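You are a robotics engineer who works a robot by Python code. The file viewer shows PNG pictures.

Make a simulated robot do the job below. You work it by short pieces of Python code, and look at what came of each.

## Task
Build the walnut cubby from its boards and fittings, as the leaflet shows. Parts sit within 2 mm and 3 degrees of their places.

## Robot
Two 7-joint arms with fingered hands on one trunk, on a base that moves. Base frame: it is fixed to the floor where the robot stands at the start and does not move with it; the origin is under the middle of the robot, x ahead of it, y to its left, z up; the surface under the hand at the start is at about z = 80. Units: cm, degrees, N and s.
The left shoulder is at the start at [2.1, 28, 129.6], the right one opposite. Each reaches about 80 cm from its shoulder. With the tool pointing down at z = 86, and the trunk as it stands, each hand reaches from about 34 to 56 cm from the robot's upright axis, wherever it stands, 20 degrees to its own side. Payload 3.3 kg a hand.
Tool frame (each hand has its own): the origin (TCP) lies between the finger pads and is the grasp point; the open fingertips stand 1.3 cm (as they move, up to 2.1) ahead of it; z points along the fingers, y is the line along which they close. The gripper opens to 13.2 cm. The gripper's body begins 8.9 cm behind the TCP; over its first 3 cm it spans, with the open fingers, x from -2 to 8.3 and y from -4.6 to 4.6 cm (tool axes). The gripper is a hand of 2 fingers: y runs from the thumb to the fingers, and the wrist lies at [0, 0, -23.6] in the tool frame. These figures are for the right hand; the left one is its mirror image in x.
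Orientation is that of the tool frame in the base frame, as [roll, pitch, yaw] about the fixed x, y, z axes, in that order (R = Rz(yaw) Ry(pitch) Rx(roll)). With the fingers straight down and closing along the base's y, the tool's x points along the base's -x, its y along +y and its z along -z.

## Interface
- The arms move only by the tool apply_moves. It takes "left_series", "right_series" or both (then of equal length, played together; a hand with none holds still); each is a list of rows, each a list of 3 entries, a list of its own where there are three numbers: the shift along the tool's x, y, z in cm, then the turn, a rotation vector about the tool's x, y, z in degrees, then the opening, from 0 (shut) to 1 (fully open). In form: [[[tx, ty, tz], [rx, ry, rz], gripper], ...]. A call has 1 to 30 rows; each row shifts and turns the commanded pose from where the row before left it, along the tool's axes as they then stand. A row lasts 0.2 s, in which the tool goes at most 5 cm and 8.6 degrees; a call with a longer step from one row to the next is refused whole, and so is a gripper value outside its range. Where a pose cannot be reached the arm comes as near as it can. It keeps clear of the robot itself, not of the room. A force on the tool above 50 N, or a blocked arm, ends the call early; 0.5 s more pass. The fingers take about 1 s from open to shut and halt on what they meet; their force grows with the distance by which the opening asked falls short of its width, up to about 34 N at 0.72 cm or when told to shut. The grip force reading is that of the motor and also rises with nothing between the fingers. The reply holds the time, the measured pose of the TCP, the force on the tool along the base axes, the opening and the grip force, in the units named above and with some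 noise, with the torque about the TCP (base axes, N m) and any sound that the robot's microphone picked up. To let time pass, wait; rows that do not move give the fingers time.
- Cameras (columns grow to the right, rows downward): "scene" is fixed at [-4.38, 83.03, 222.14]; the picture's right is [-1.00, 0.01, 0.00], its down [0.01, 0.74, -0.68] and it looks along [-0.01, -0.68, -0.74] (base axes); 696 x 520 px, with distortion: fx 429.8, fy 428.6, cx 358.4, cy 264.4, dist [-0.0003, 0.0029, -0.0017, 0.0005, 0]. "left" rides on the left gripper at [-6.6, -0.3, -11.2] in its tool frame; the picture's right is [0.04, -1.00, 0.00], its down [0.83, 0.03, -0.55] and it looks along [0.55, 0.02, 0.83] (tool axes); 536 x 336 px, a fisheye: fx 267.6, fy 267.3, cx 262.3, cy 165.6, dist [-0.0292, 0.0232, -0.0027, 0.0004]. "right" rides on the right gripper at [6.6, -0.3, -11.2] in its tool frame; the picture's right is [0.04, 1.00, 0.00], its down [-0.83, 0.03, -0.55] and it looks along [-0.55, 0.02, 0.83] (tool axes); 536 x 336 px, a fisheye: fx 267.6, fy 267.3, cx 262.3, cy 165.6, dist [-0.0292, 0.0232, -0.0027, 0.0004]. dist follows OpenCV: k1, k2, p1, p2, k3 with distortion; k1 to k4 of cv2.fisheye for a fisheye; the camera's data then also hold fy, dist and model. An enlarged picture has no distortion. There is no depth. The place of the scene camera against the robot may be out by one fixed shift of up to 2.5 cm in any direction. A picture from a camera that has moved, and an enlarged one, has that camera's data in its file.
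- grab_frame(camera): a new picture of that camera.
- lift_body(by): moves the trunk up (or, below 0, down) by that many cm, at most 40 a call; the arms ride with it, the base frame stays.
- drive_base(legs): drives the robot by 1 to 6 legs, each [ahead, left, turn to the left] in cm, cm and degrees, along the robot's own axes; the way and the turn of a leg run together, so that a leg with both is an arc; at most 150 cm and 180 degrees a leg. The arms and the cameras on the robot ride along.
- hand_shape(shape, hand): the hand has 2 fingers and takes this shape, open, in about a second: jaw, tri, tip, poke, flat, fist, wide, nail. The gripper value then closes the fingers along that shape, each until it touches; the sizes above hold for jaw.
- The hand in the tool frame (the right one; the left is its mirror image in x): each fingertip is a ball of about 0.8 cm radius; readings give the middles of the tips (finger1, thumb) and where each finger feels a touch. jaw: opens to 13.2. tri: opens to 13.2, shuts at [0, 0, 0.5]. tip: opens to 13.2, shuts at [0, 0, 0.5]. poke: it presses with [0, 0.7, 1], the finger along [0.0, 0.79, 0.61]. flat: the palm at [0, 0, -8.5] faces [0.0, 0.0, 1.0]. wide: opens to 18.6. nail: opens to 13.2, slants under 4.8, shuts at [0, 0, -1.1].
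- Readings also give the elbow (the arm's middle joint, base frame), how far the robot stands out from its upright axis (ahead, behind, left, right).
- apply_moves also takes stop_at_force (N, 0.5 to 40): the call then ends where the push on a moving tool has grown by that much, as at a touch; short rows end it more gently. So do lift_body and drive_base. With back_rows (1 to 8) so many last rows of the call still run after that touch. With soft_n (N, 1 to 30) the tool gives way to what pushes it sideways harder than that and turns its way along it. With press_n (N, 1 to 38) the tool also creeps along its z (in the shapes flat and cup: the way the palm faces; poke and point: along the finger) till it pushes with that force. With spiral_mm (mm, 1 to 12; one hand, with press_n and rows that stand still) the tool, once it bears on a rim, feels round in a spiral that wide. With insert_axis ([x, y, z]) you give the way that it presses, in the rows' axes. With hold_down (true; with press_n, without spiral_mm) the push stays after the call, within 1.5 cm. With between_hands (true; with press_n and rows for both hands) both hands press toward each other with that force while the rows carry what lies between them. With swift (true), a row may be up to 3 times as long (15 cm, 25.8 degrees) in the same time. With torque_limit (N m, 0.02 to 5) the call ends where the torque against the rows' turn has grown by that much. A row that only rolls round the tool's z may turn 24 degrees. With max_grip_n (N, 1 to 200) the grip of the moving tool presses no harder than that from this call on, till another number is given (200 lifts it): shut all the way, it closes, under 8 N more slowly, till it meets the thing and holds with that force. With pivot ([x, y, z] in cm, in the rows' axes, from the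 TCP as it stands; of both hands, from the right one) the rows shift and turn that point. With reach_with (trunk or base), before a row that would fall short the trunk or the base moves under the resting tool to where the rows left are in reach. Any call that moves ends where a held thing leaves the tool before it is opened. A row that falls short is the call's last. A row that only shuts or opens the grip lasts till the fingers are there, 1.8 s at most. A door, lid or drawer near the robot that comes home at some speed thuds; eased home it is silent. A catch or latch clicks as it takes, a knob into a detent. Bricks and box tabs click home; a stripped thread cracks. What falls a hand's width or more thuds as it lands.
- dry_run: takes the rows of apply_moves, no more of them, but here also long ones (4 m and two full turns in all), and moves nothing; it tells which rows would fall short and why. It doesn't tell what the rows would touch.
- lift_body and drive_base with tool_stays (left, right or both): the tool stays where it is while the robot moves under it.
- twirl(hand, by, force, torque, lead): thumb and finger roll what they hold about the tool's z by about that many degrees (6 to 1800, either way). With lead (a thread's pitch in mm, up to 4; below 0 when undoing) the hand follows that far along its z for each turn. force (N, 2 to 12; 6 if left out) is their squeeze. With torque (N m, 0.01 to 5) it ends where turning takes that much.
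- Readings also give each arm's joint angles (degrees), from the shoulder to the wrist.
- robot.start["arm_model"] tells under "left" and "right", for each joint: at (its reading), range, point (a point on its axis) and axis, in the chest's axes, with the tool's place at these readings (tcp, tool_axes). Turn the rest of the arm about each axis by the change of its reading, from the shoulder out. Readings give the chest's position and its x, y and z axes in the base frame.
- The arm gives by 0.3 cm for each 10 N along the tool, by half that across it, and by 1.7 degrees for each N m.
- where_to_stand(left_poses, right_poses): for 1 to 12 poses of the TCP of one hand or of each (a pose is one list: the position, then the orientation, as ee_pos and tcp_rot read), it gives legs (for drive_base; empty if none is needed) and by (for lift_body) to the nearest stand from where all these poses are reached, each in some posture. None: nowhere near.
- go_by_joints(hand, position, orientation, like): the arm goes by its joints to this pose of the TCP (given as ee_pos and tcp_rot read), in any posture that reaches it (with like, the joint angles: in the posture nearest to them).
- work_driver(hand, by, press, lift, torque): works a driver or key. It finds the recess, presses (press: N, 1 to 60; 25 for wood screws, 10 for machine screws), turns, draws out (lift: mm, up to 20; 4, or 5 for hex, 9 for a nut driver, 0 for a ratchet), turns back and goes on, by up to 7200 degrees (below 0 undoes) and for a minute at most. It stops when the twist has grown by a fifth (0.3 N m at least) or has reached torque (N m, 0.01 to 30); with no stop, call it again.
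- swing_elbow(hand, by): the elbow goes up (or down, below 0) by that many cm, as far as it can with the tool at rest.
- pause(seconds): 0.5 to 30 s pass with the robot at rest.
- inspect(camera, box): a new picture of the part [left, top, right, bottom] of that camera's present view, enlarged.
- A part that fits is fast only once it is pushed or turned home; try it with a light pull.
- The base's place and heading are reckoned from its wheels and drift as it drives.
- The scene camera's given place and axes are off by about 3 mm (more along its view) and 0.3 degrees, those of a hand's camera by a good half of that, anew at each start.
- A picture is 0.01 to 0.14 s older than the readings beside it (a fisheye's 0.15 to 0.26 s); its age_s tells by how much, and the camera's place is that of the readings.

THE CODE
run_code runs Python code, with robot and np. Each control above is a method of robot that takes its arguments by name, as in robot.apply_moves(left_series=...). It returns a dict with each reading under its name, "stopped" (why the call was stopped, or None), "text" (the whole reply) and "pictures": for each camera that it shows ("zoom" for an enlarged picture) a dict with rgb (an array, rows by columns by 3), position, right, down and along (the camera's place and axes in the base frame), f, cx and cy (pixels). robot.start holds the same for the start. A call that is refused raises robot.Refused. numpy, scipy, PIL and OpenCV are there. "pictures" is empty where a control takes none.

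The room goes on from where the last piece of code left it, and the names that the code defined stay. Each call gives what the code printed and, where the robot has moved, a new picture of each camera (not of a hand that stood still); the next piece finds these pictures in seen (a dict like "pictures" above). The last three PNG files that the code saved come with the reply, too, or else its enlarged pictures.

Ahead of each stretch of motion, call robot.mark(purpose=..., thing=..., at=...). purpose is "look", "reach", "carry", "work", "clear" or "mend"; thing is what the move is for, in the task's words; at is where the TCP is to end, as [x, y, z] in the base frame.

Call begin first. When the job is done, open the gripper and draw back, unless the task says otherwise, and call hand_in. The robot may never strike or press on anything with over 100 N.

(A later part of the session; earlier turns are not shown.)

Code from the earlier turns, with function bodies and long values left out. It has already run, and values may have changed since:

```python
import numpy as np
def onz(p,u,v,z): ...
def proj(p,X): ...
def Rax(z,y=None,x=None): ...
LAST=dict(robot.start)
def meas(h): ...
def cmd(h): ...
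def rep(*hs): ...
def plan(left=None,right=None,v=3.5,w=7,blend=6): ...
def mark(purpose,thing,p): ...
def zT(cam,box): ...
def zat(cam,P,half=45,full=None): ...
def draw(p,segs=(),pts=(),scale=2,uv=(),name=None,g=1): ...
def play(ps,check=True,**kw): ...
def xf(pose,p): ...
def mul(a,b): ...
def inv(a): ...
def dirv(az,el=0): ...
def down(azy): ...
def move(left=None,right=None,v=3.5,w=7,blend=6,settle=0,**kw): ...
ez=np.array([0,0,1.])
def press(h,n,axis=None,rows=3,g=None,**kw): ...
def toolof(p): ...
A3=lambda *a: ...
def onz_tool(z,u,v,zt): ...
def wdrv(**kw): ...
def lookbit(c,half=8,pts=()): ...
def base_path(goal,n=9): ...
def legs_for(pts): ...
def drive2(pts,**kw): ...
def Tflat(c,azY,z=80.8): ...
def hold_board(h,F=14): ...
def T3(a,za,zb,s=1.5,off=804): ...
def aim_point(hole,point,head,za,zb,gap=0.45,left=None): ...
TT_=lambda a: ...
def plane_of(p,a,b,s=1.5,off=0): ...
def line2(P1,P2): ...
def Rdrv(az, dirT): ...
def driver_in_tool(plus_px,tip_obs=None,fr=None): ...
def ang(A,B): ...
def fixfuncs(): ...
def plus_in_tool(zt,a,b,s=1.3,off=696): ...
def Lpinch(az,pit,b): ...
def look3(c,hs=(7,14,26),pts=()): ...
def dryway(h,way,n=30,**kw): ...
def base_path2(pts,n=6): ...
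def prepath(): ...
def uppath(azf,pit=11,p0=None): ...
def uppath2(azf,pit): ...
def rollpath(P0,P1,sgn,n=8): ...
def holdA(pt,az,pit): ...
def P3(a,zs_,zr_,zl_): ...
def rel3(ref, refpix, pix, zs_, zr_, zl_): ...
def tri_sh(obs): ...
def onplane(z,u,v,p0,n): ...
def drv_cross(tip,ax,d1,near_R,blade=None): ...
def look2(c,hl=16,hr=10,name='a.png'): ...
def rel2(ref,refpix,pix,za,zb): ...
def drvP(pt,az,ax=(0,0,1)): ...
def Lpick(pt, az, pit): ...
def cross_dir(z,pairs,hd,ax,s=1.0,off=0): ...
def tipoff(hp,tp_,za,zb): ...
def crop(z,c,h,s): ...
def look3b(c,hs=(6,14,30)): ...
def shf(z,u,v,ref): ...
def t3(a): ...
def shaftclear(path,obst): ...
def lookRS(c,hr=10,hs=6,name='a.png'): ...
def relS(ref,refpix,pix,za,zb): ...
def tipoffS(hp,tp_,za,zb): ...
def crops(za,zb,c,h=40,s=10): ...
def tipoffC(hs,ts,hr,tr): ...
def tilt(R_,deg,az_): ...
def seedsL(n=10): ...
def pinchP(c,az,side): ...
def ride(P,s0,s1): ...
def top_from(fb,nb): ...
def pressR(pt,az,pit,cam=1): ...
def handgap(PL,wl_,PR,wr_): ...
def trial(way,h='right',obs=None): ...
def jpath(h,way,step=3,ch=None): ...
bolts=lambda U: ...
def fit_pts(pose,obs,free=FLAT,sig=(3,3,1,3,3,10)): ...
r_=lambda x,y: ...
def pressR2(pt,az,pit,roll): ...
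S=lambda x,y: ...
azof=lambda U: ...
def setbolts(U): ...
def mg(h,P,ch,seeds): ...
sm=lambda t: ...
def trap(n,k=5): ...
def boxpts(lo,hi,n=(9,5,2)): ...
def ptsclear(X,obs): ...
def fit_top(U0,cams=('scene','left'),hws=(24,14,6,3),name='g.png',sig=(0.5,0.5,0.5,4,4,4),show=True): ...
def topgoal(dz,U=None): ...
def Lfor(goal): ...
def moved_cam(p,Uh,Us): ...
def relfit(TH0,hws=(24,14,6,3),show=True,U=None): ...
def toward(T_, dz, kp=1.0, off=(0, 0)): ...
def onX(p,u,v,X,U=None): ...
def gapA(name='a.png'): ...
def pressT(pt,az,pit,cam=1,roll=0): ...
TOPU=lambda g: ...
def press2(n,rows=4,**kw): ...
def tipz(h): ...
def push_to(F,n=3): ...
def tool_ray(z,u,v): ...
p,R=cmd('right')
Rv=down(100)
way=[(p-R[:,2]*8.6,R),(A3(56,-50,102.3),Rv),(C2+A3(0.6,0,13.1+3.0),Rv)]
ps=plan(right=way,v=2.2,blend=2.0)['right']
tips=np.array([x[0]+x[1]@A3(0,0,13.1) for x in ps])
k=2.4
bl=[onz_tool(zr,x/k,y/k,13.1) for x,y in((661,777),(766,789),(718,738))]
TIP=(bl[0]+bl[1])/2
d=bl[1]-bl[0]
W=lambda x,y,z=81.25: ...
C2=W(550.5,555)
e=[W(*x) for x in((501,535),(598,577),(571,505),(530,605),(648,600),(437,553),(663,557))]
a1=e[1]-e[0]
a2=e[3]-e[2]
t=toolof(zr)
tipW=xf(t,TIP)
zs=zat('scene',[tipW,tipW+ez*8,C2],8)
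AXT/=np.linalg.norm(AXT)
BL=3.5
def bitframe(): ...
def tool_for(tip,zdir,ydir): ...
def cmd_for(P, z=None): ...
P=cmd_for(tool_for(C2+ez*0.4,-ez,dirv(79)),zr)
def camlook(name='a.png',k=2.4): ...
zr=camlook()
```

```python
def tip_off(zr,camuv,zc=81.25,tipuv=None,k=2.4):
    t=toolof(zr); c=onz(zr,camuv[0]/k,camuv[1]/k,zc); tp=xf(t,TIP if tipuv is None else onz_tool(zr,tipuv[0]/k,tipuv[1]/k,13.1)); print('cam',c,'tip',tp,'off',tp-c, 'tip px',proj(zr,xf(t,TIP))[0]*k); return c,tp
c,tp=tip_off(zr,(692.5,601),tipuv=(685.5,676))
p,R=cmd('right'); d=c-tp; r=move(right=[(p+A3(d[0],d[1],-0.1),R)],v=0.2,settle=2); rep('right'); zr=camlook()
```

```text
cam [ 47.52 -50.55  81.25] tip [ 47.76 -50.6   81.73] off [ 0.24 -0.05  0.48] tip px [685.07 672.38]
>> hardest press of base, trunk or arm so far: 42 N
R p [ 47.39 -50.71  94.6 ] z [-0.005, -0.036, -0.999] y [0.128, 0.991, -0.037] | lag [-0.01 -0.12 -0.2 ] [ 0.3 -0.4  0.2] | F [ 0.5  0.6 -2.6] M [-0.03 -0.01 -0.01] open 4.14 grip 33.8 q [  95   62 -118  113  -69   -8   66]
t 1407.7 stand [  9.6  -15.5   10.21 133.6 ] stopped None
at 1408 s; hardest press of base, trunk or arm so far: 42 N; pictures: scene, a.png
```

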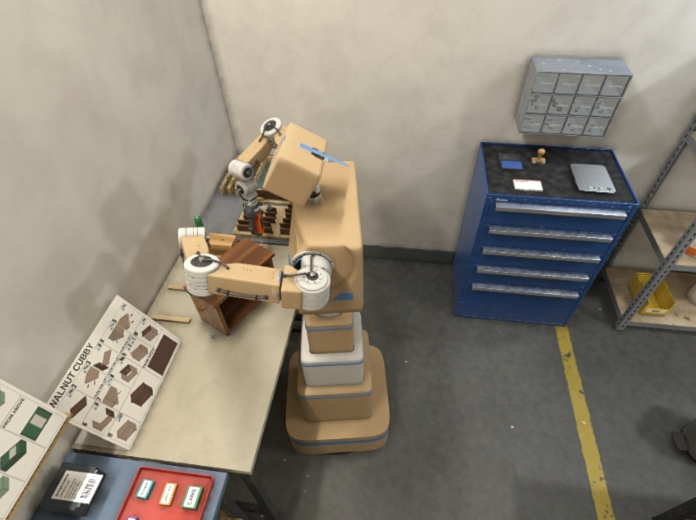

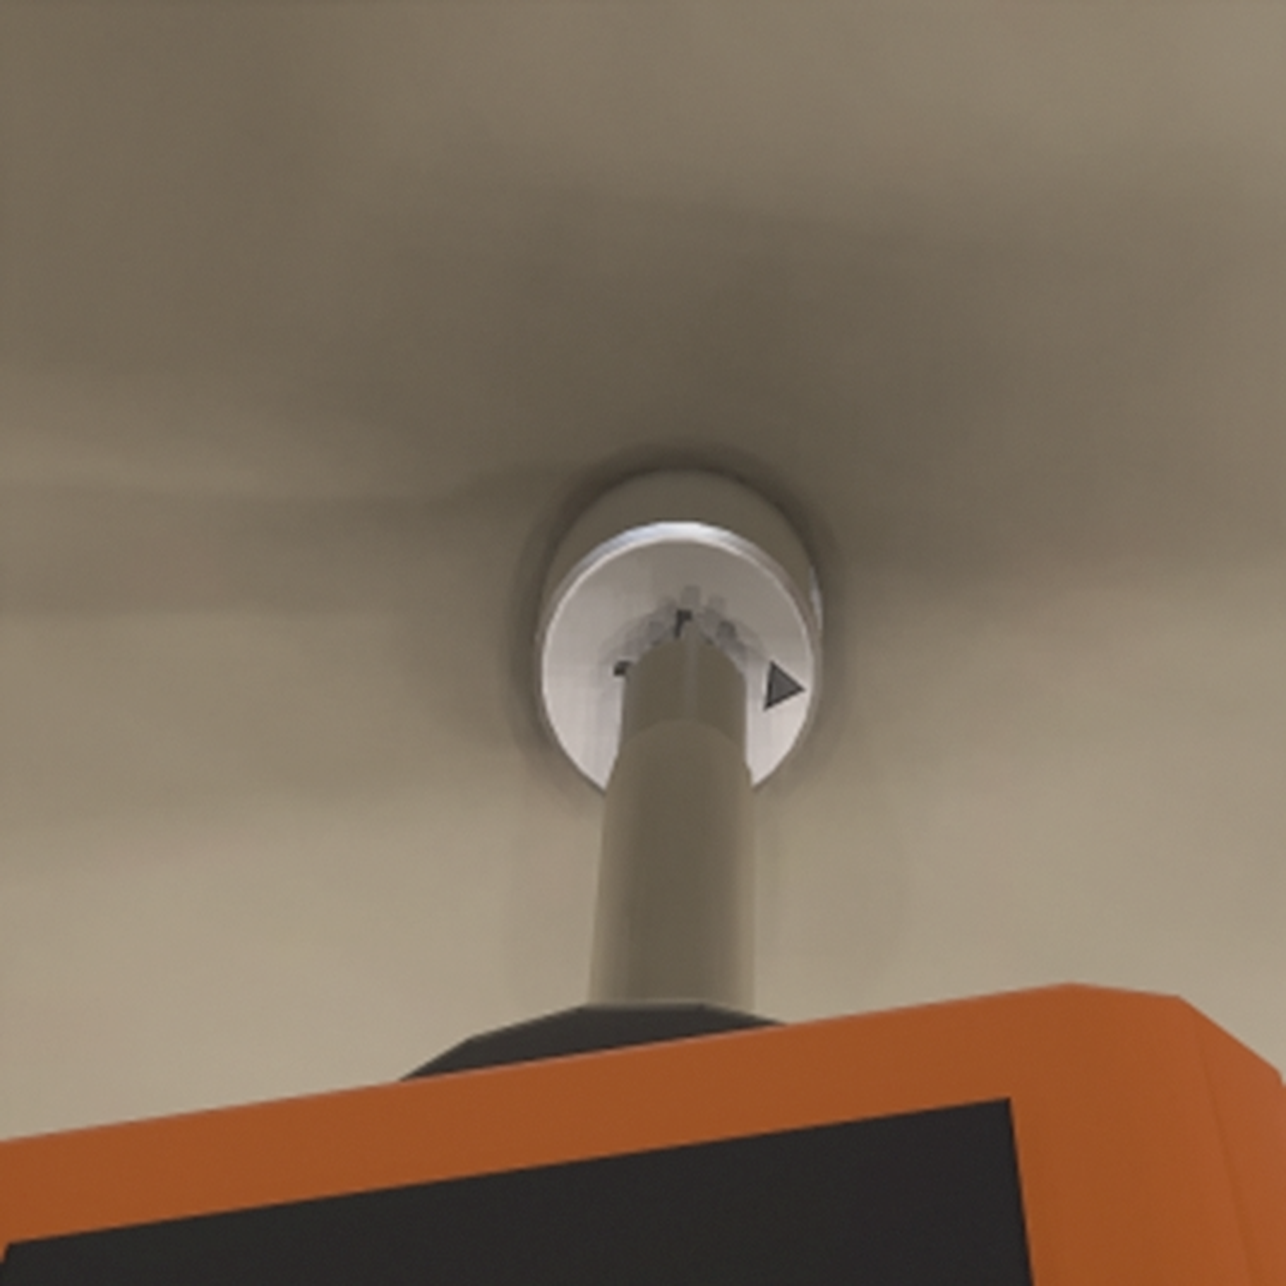

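```python
c,tp=tip_off(zr,(677,674)); d=c-tp
p,R=cmd('right'); mark('work','cam',p-ez*0.7); t0=toolof(zr)
r=move(right=[(p+A3(d[0],d[1],-0.15),R),(p+A3(d[0],d[1],-1.1),R)],v=0.15,blend=0.05,stop_at_force=4); rep('right'); zr=camlook(); print('tip',xf(toolof(zr),TIP))
```

```text
cam [ 47.55 -50.56  81.25] tip [ 47.47 -50.5   81.55] off [-0.08  0.05  0.3 ] tip px [685.07 672.38]
>> hardest press of base, trunk or arm so far: 42 N
>> stopped in row 8 (right hand): the force on the tool changed by as much as was asked; the commanded pose now lies on the row's line, as far along as the tool got
R p [ 47.45 -50.71  94.08] z [-0.005, -0.036, -0.999] y [0.128, 0.991, -0.037] | lag [0. 0. 0.] [0. 0. 0.] | F [ 0.3 -0.2 -2.8] M [0.04 0.01 0.04] open 4.14 grip 34.1 q [  94   62 -118  112  -68   -8   65]
t 1409.8 stand [  9.6  -15.5   10.21 133.6 ] stopped stopped in row 8 (right hand): the force on the tool changed by as much as was asked; the commanded pose now lies on the row's line, as far along as the tool got
tip [ 47.5  -50.42  80.88]
at 1410 s; hardest press of base, trunk or arm so far: 42 N; pictures: scene, right, a.png
```

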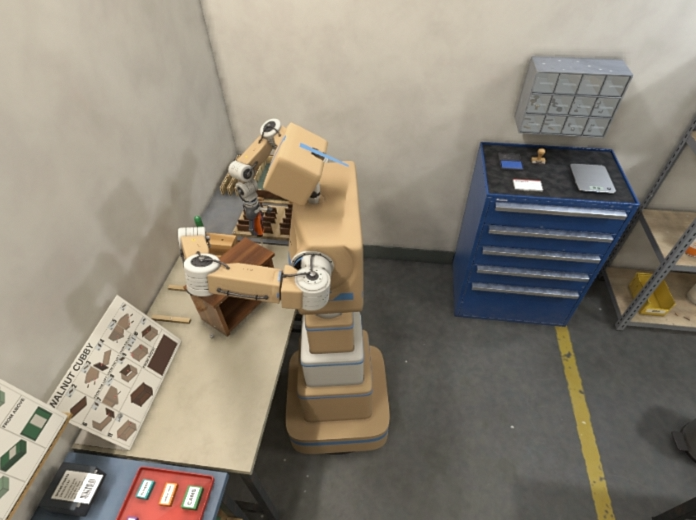

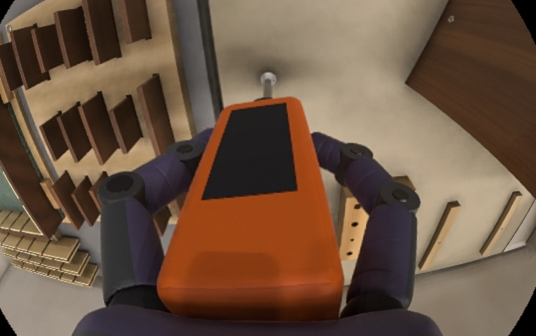

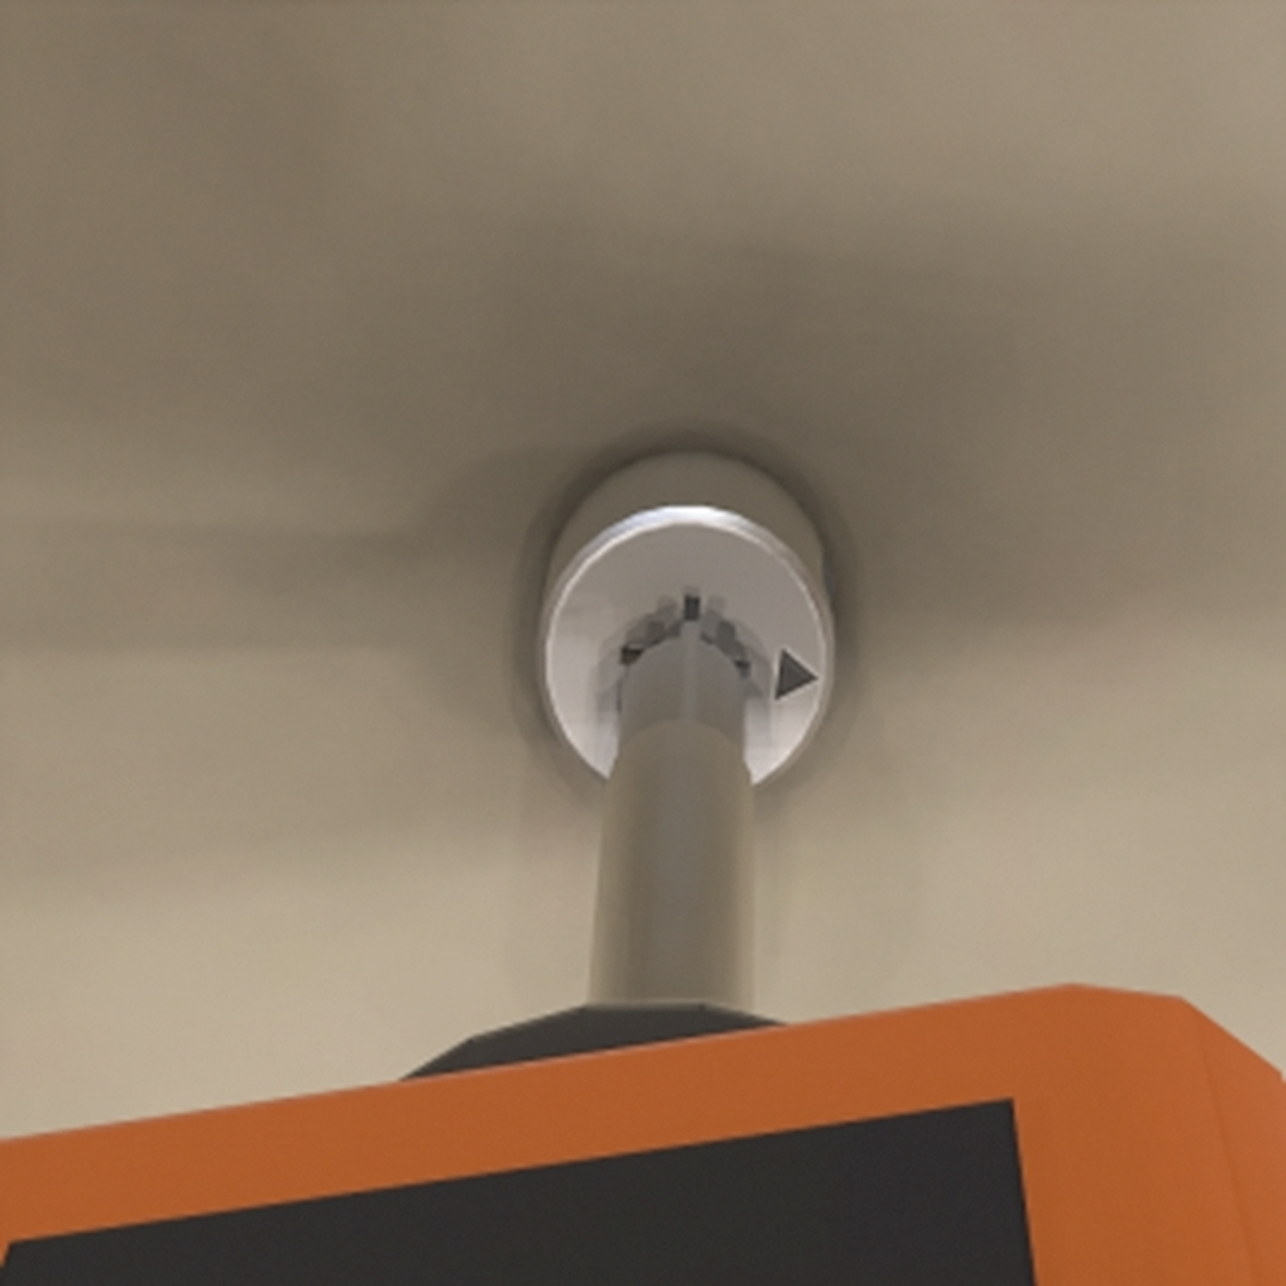

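```python
p,R=cmd('right'); PSEAT=(p,R); mark('carry','cam',p+ez*1.0)
r=move(right=[(p+ez*1.0,R)],v=0.3,settle=1); rep('right'); zr=camlook()
```

```text
>> hardest press of base, trunk or arm so far: 42 N
R p [ 47.57 -50.76  94.93] z [-0.005, -0.036, -0.999] y [0.128, 0.991, -0.037] | lag [ 0.12 -0.05 -0.15] [0. 0. 0.] | F [ 0.7  0.6 -2.3] M [-0.    0.02 -0.02] open 4.14 grip 34.3 q [  95   63 -118  113  -70   -8   66]
t 1411.3 stand [  9.6  -15.5   10.21 133.6 ] stopped None
at 1411 s; hardest press of base, trunk or arm so far: 42 N; pictures: scene, right, a.png
```

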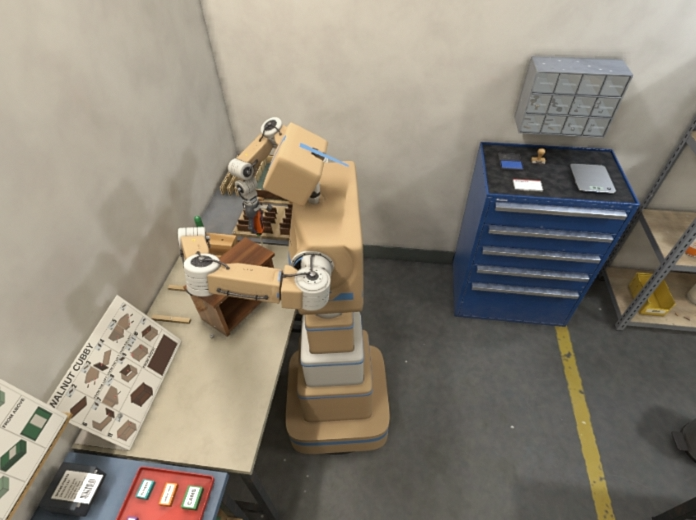

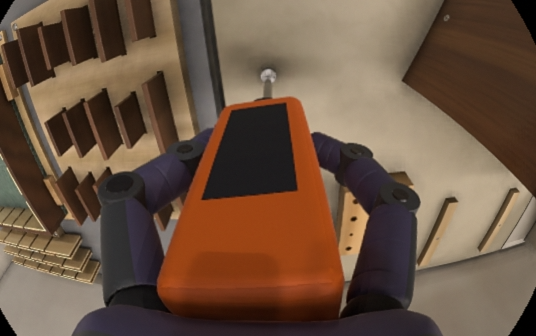

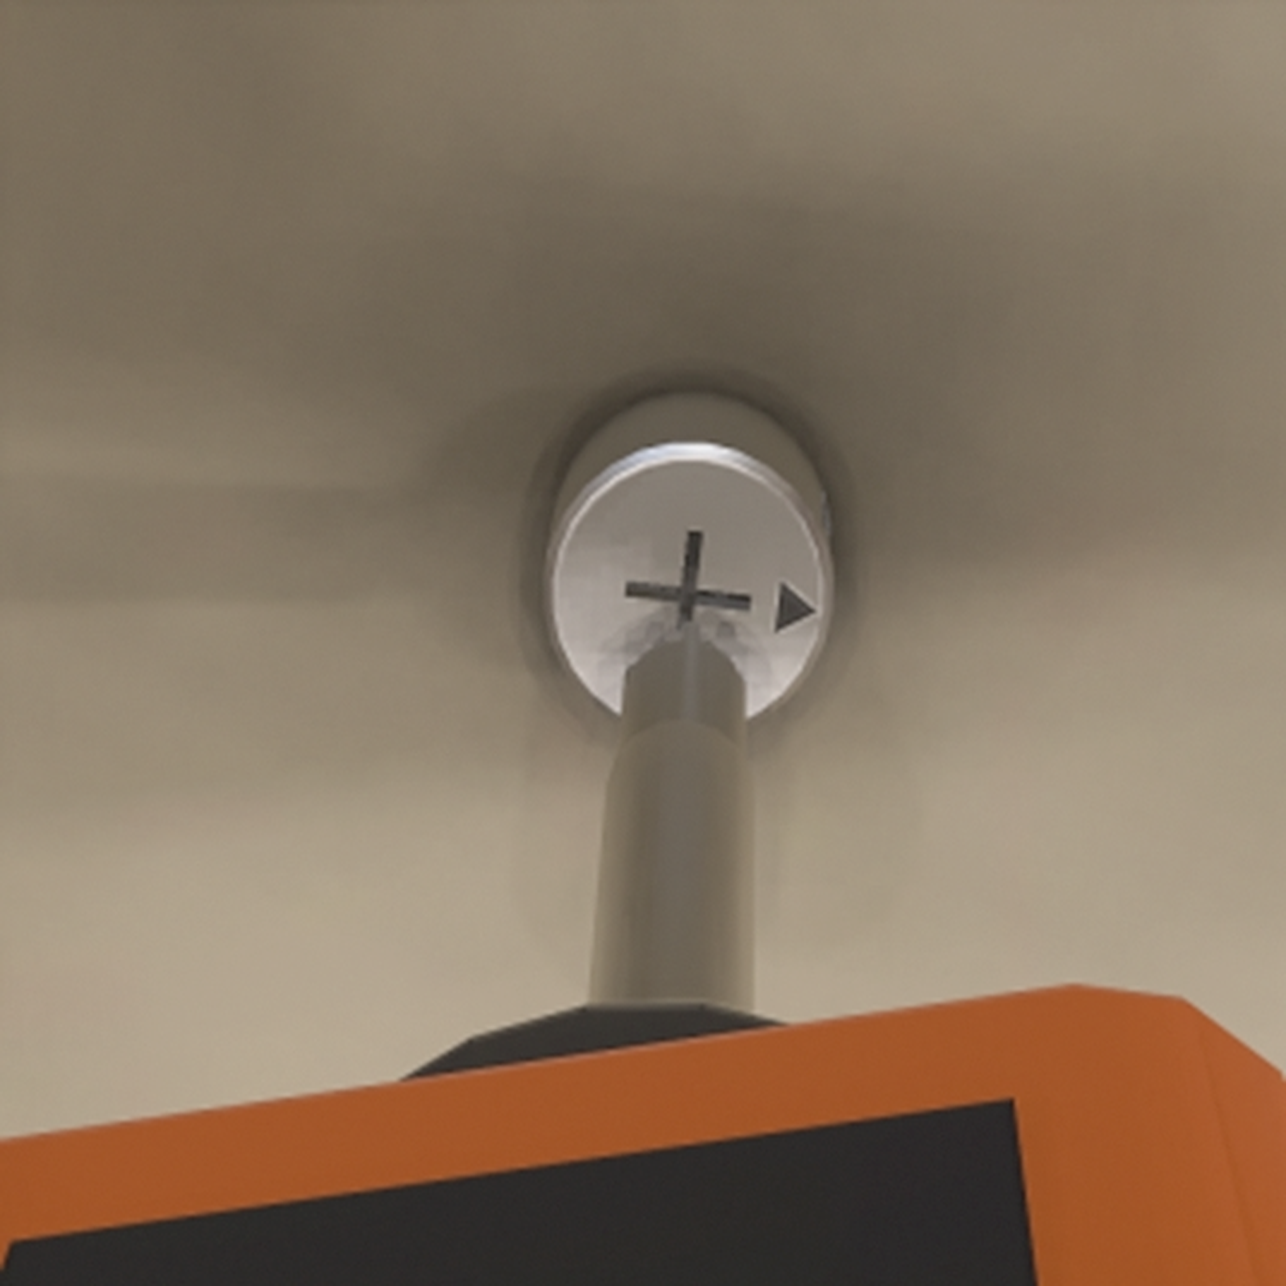

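```python
pm=meas('right')[0]; p,R=cmd('right'); mark('mend','cam',A3(47.37,-50.7,93.8))
r=move(right=[(p+A3(47.36,-50.70,94.28)-pm,R)],v=0.25,settle=2); rep('right'); zr=camlook()
```

```text
>> hardest press of base, trunk or arm so far: 42 N
R p [ 47.18 -50.54  94.42] z [-0.005, -0.036, -0.999] y [0.128, 0.991, -0.037] | lag [-0.06  0.12 -0.01] [0. 0. 0.] | F [ 0.3  0.5 -2.2] M [-0.03 -0.03  0.  ] open 4.14 grip 33.6 q [  94   62 -118  112  -69   -8   66]
t 1412.8 stand [  9.6  -15.5   10.21 133.6 ] stopped None
at 1413 s; hardest press of base, trunk or arm so far: 42 N; pictures: scene, right, a.png
```

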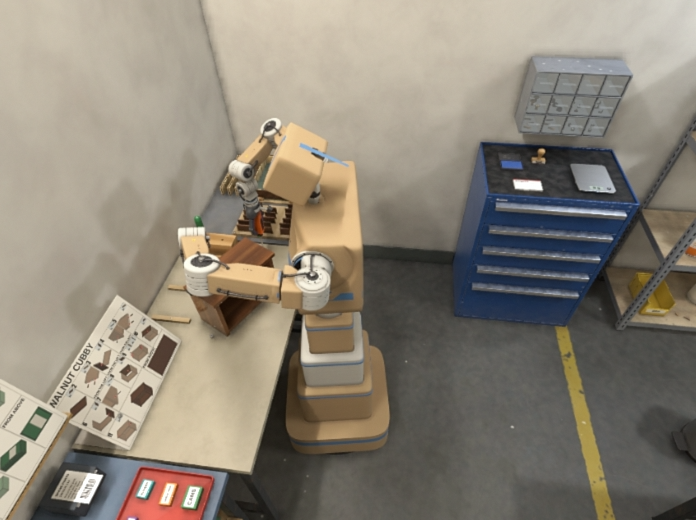

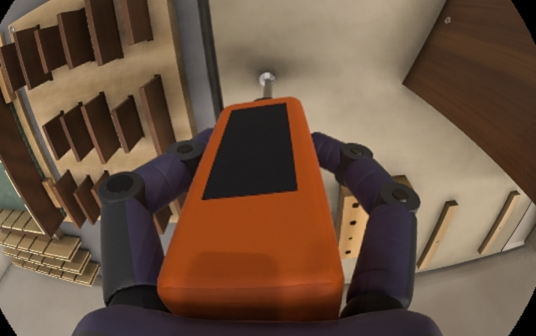

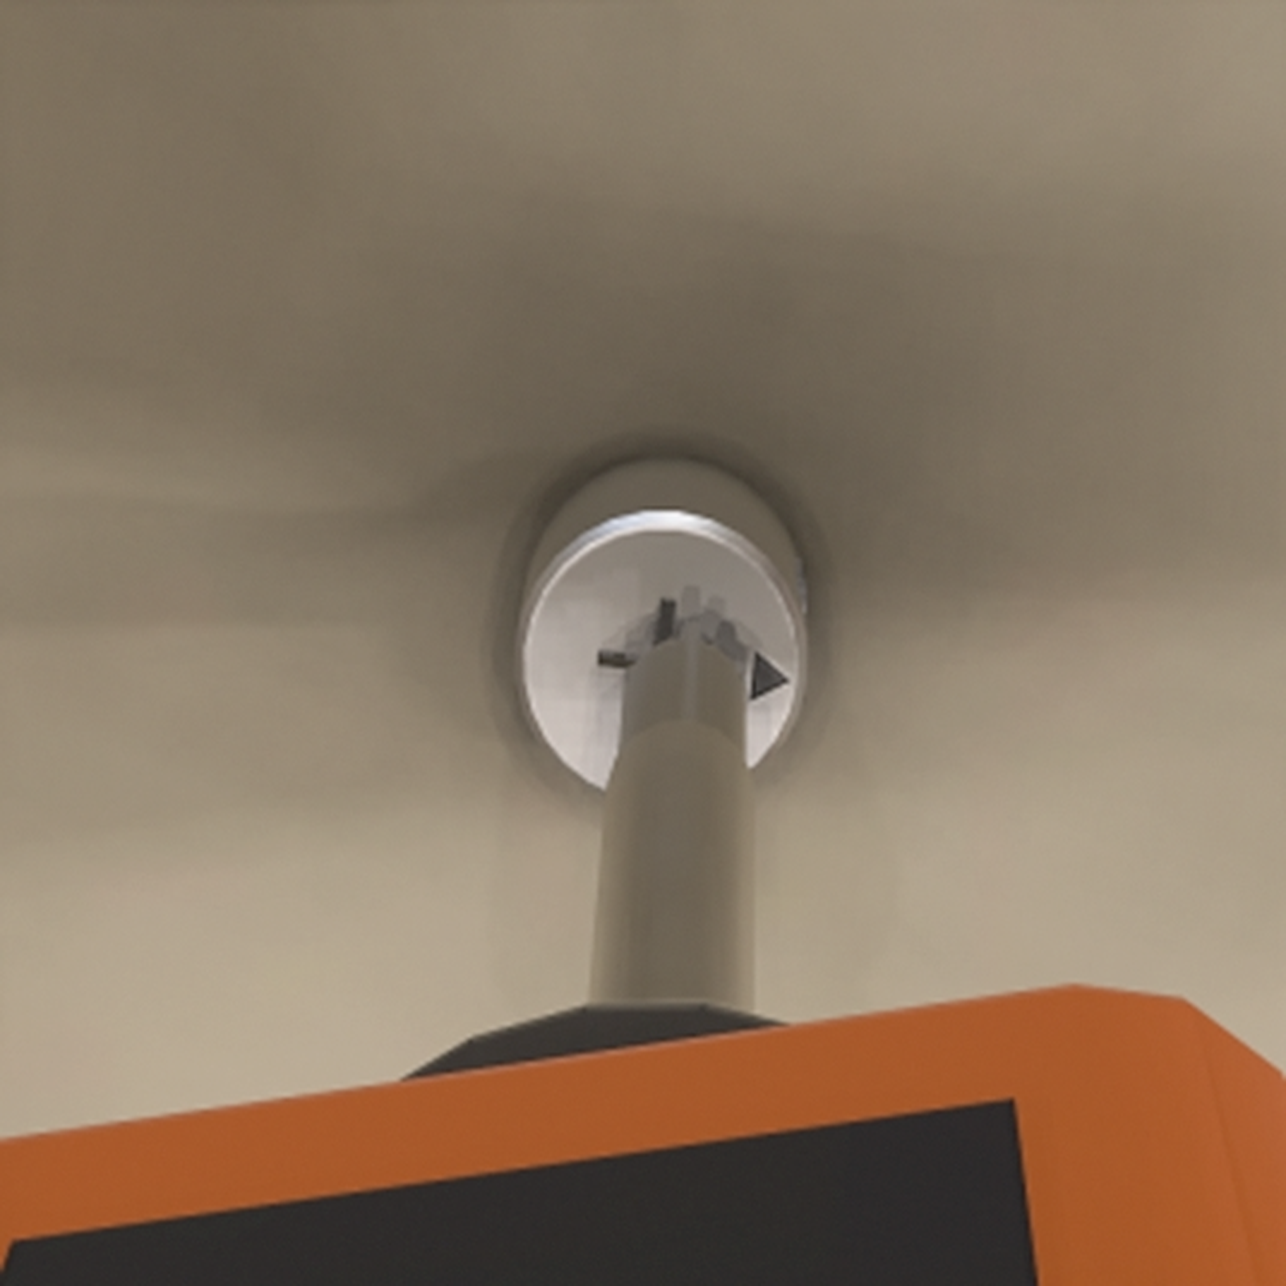

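```python
p,R=cmd('right'); r=move(right=[(p+A3(0.02,-0.13,-0.2),R)],v=0.15,settle=2); rep('right'); zr=camlook()
```

```text
>> hardest press of base, trunk or arm so far: 42 N
R p [ 47.33 -50.87  94.13] z [-0.005, -0.036, -0.999] y [0.128, 0.991, -0.037] | lag [ 0.07 -0.09 -0.1 ] [0. 0. 0.] | F [ 0.5 -0.  -1.6] M [-0.01 -0.05  0.01] open 4.13 grip 34.3 q [  94   63 -118  112  -68   -9   66]
t 1413.9 stand [  9.6  -15.5   10.21 133.6 ] stopped None
at 1414 s; hardest press of base, trunk or arm so far: 42 N; pictures: scene, a.png
```

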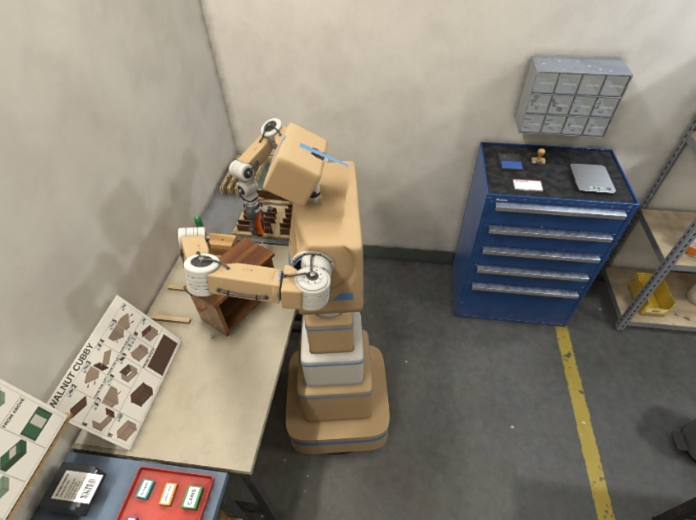

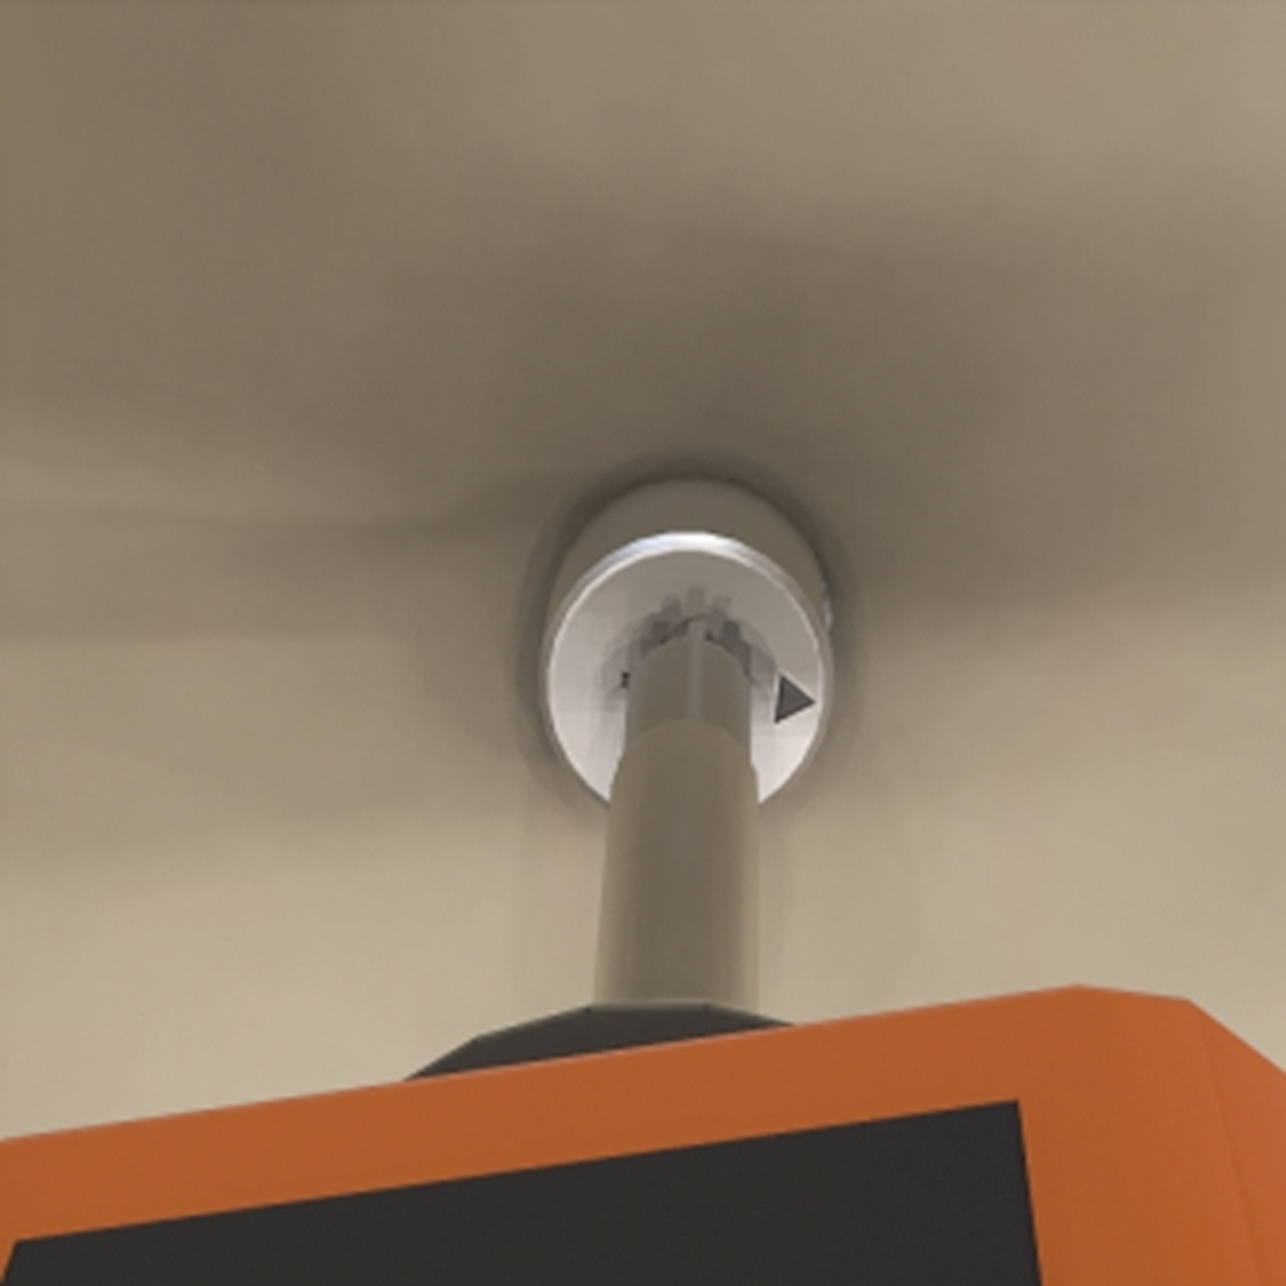

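```python
p,R=cmd('right'); r=move(right=[(p+A3(0.05,0,-0.7),R)],v=0.12,stop_at_force=4); rep('right'); zr=camlook(); print('tip',xf(toolof(zr),TIP))
```

```text
>> hardest press of base, trunk or arm so far: 42 N
>> stopped in row 5 (right hand): the force on the tool changed by as much as was asked; the commanded pose now lies on the row's line, as far along as the tool got
R p [ 47.26 -50.72  93.8 ] z [-0.005, -0.036, -0.999] y [0.128, 0.991, -0.037] | lag [0. 0. 0.] [0. 0. 0.] | F [ 0.7 -0.4 -2.6] M [-0.01 -0.02  0.01] open 4.13 grip 34.0 q [  93   62 -118  112  -68   -9   65]
t 1415.4 stand [  9.6  -15.5   10.21 133.59] stopped stopped in row 5 (right hand): the force on the tool changed by as much as was asked; the commanded pose now lies on the row's line, as far along as the tool got
tip [ 47.4  -50.57  80.79]
at 1415 s; hardest press of base, trunk or arm so far: 42 N; pictures: scene, a.png
```

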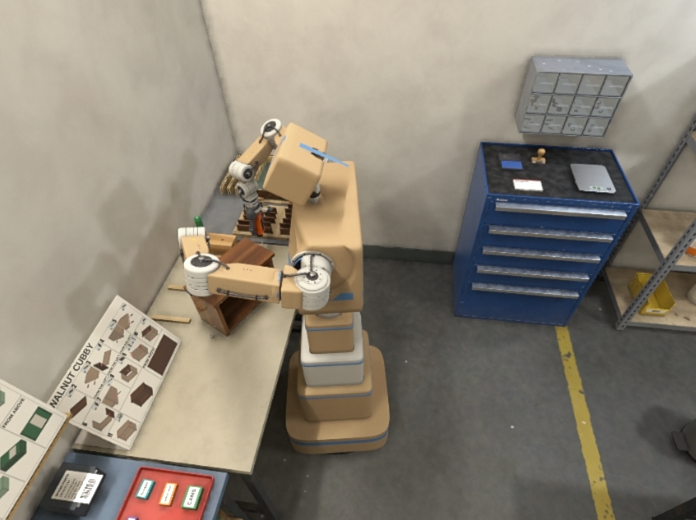

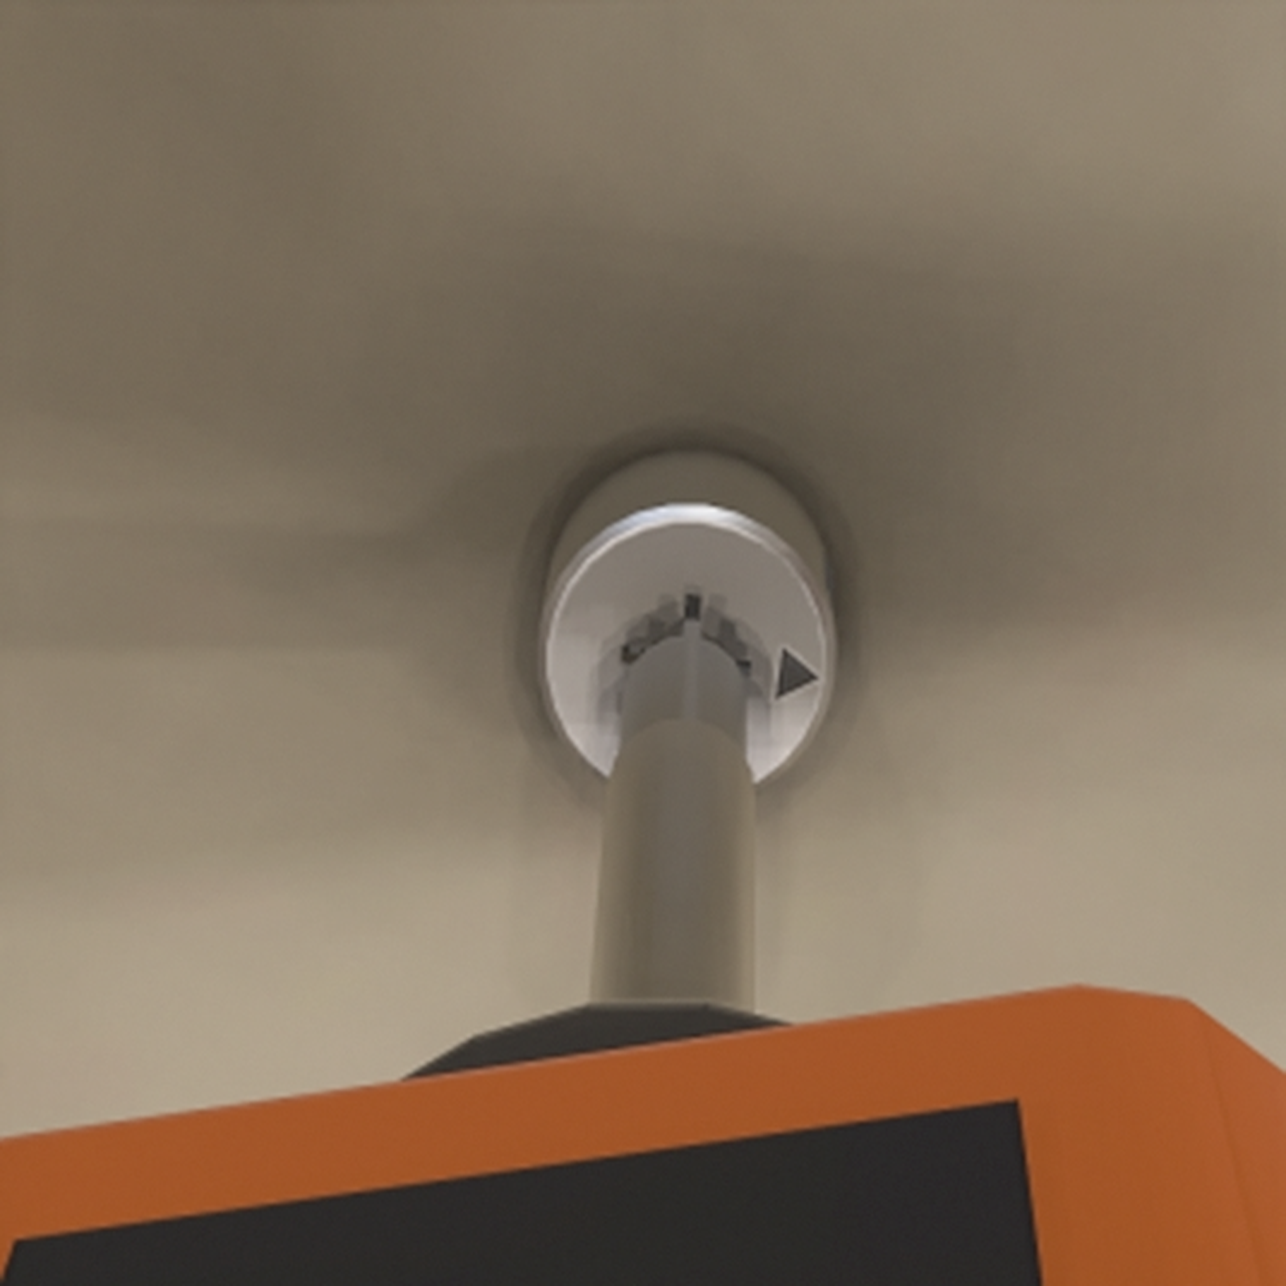

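```python
r=press('right',6,rows=3); rep('right'); z0=camlook('b.png')
p,R=cmd('right'); r=move(right=[(p+ez*1.1,R)],v=0.2,settle=1); rep('right'); zr=camlook()
```

```text
>> hardest press of base, trunk or arm so far: 42 N
pressed [0.09 0.06 0.06] mean [-0.41, 0.0, 3.0]
R p [ 47.36 -50.66  93.86] z [-0.006, -0.036, -0.999] y [0.127, 0.991, -0.037] | lag [0. 0. 0.] [0. 0. 0.] | F [ 0.2 -0.3  4.2] M [0.03 0.01 0.02] open 4.13 grip 34.2 q [  93   62 -118  112  -68   -9   65]
t 1416.5 stand [  9.6  -15.5   10.21 133.55] stopped None
>> hardest press of base, trunk or arm so far: 42 N
R p [ 47.3  -50.78  94.86] z [-0.006, -0.036, -0.999] y [0.127, 0.991, -0.037] | lag [-0.05 -0.13 -0.1 ] [0. 0. 0.] | F [-0.5 -0.1 -3.1] M [0.02 0.   0.03] open 4.09 grip 33.4 q [  94   63 -117  113  -70   -8   66]
t 1419.4 stand [  9.6  -15.5   10.21 133.57] stopped None
at 1419 s; hardest press of base, trunk or arm so far: 42 N; pictures: scene, right, b.png, a.png
```

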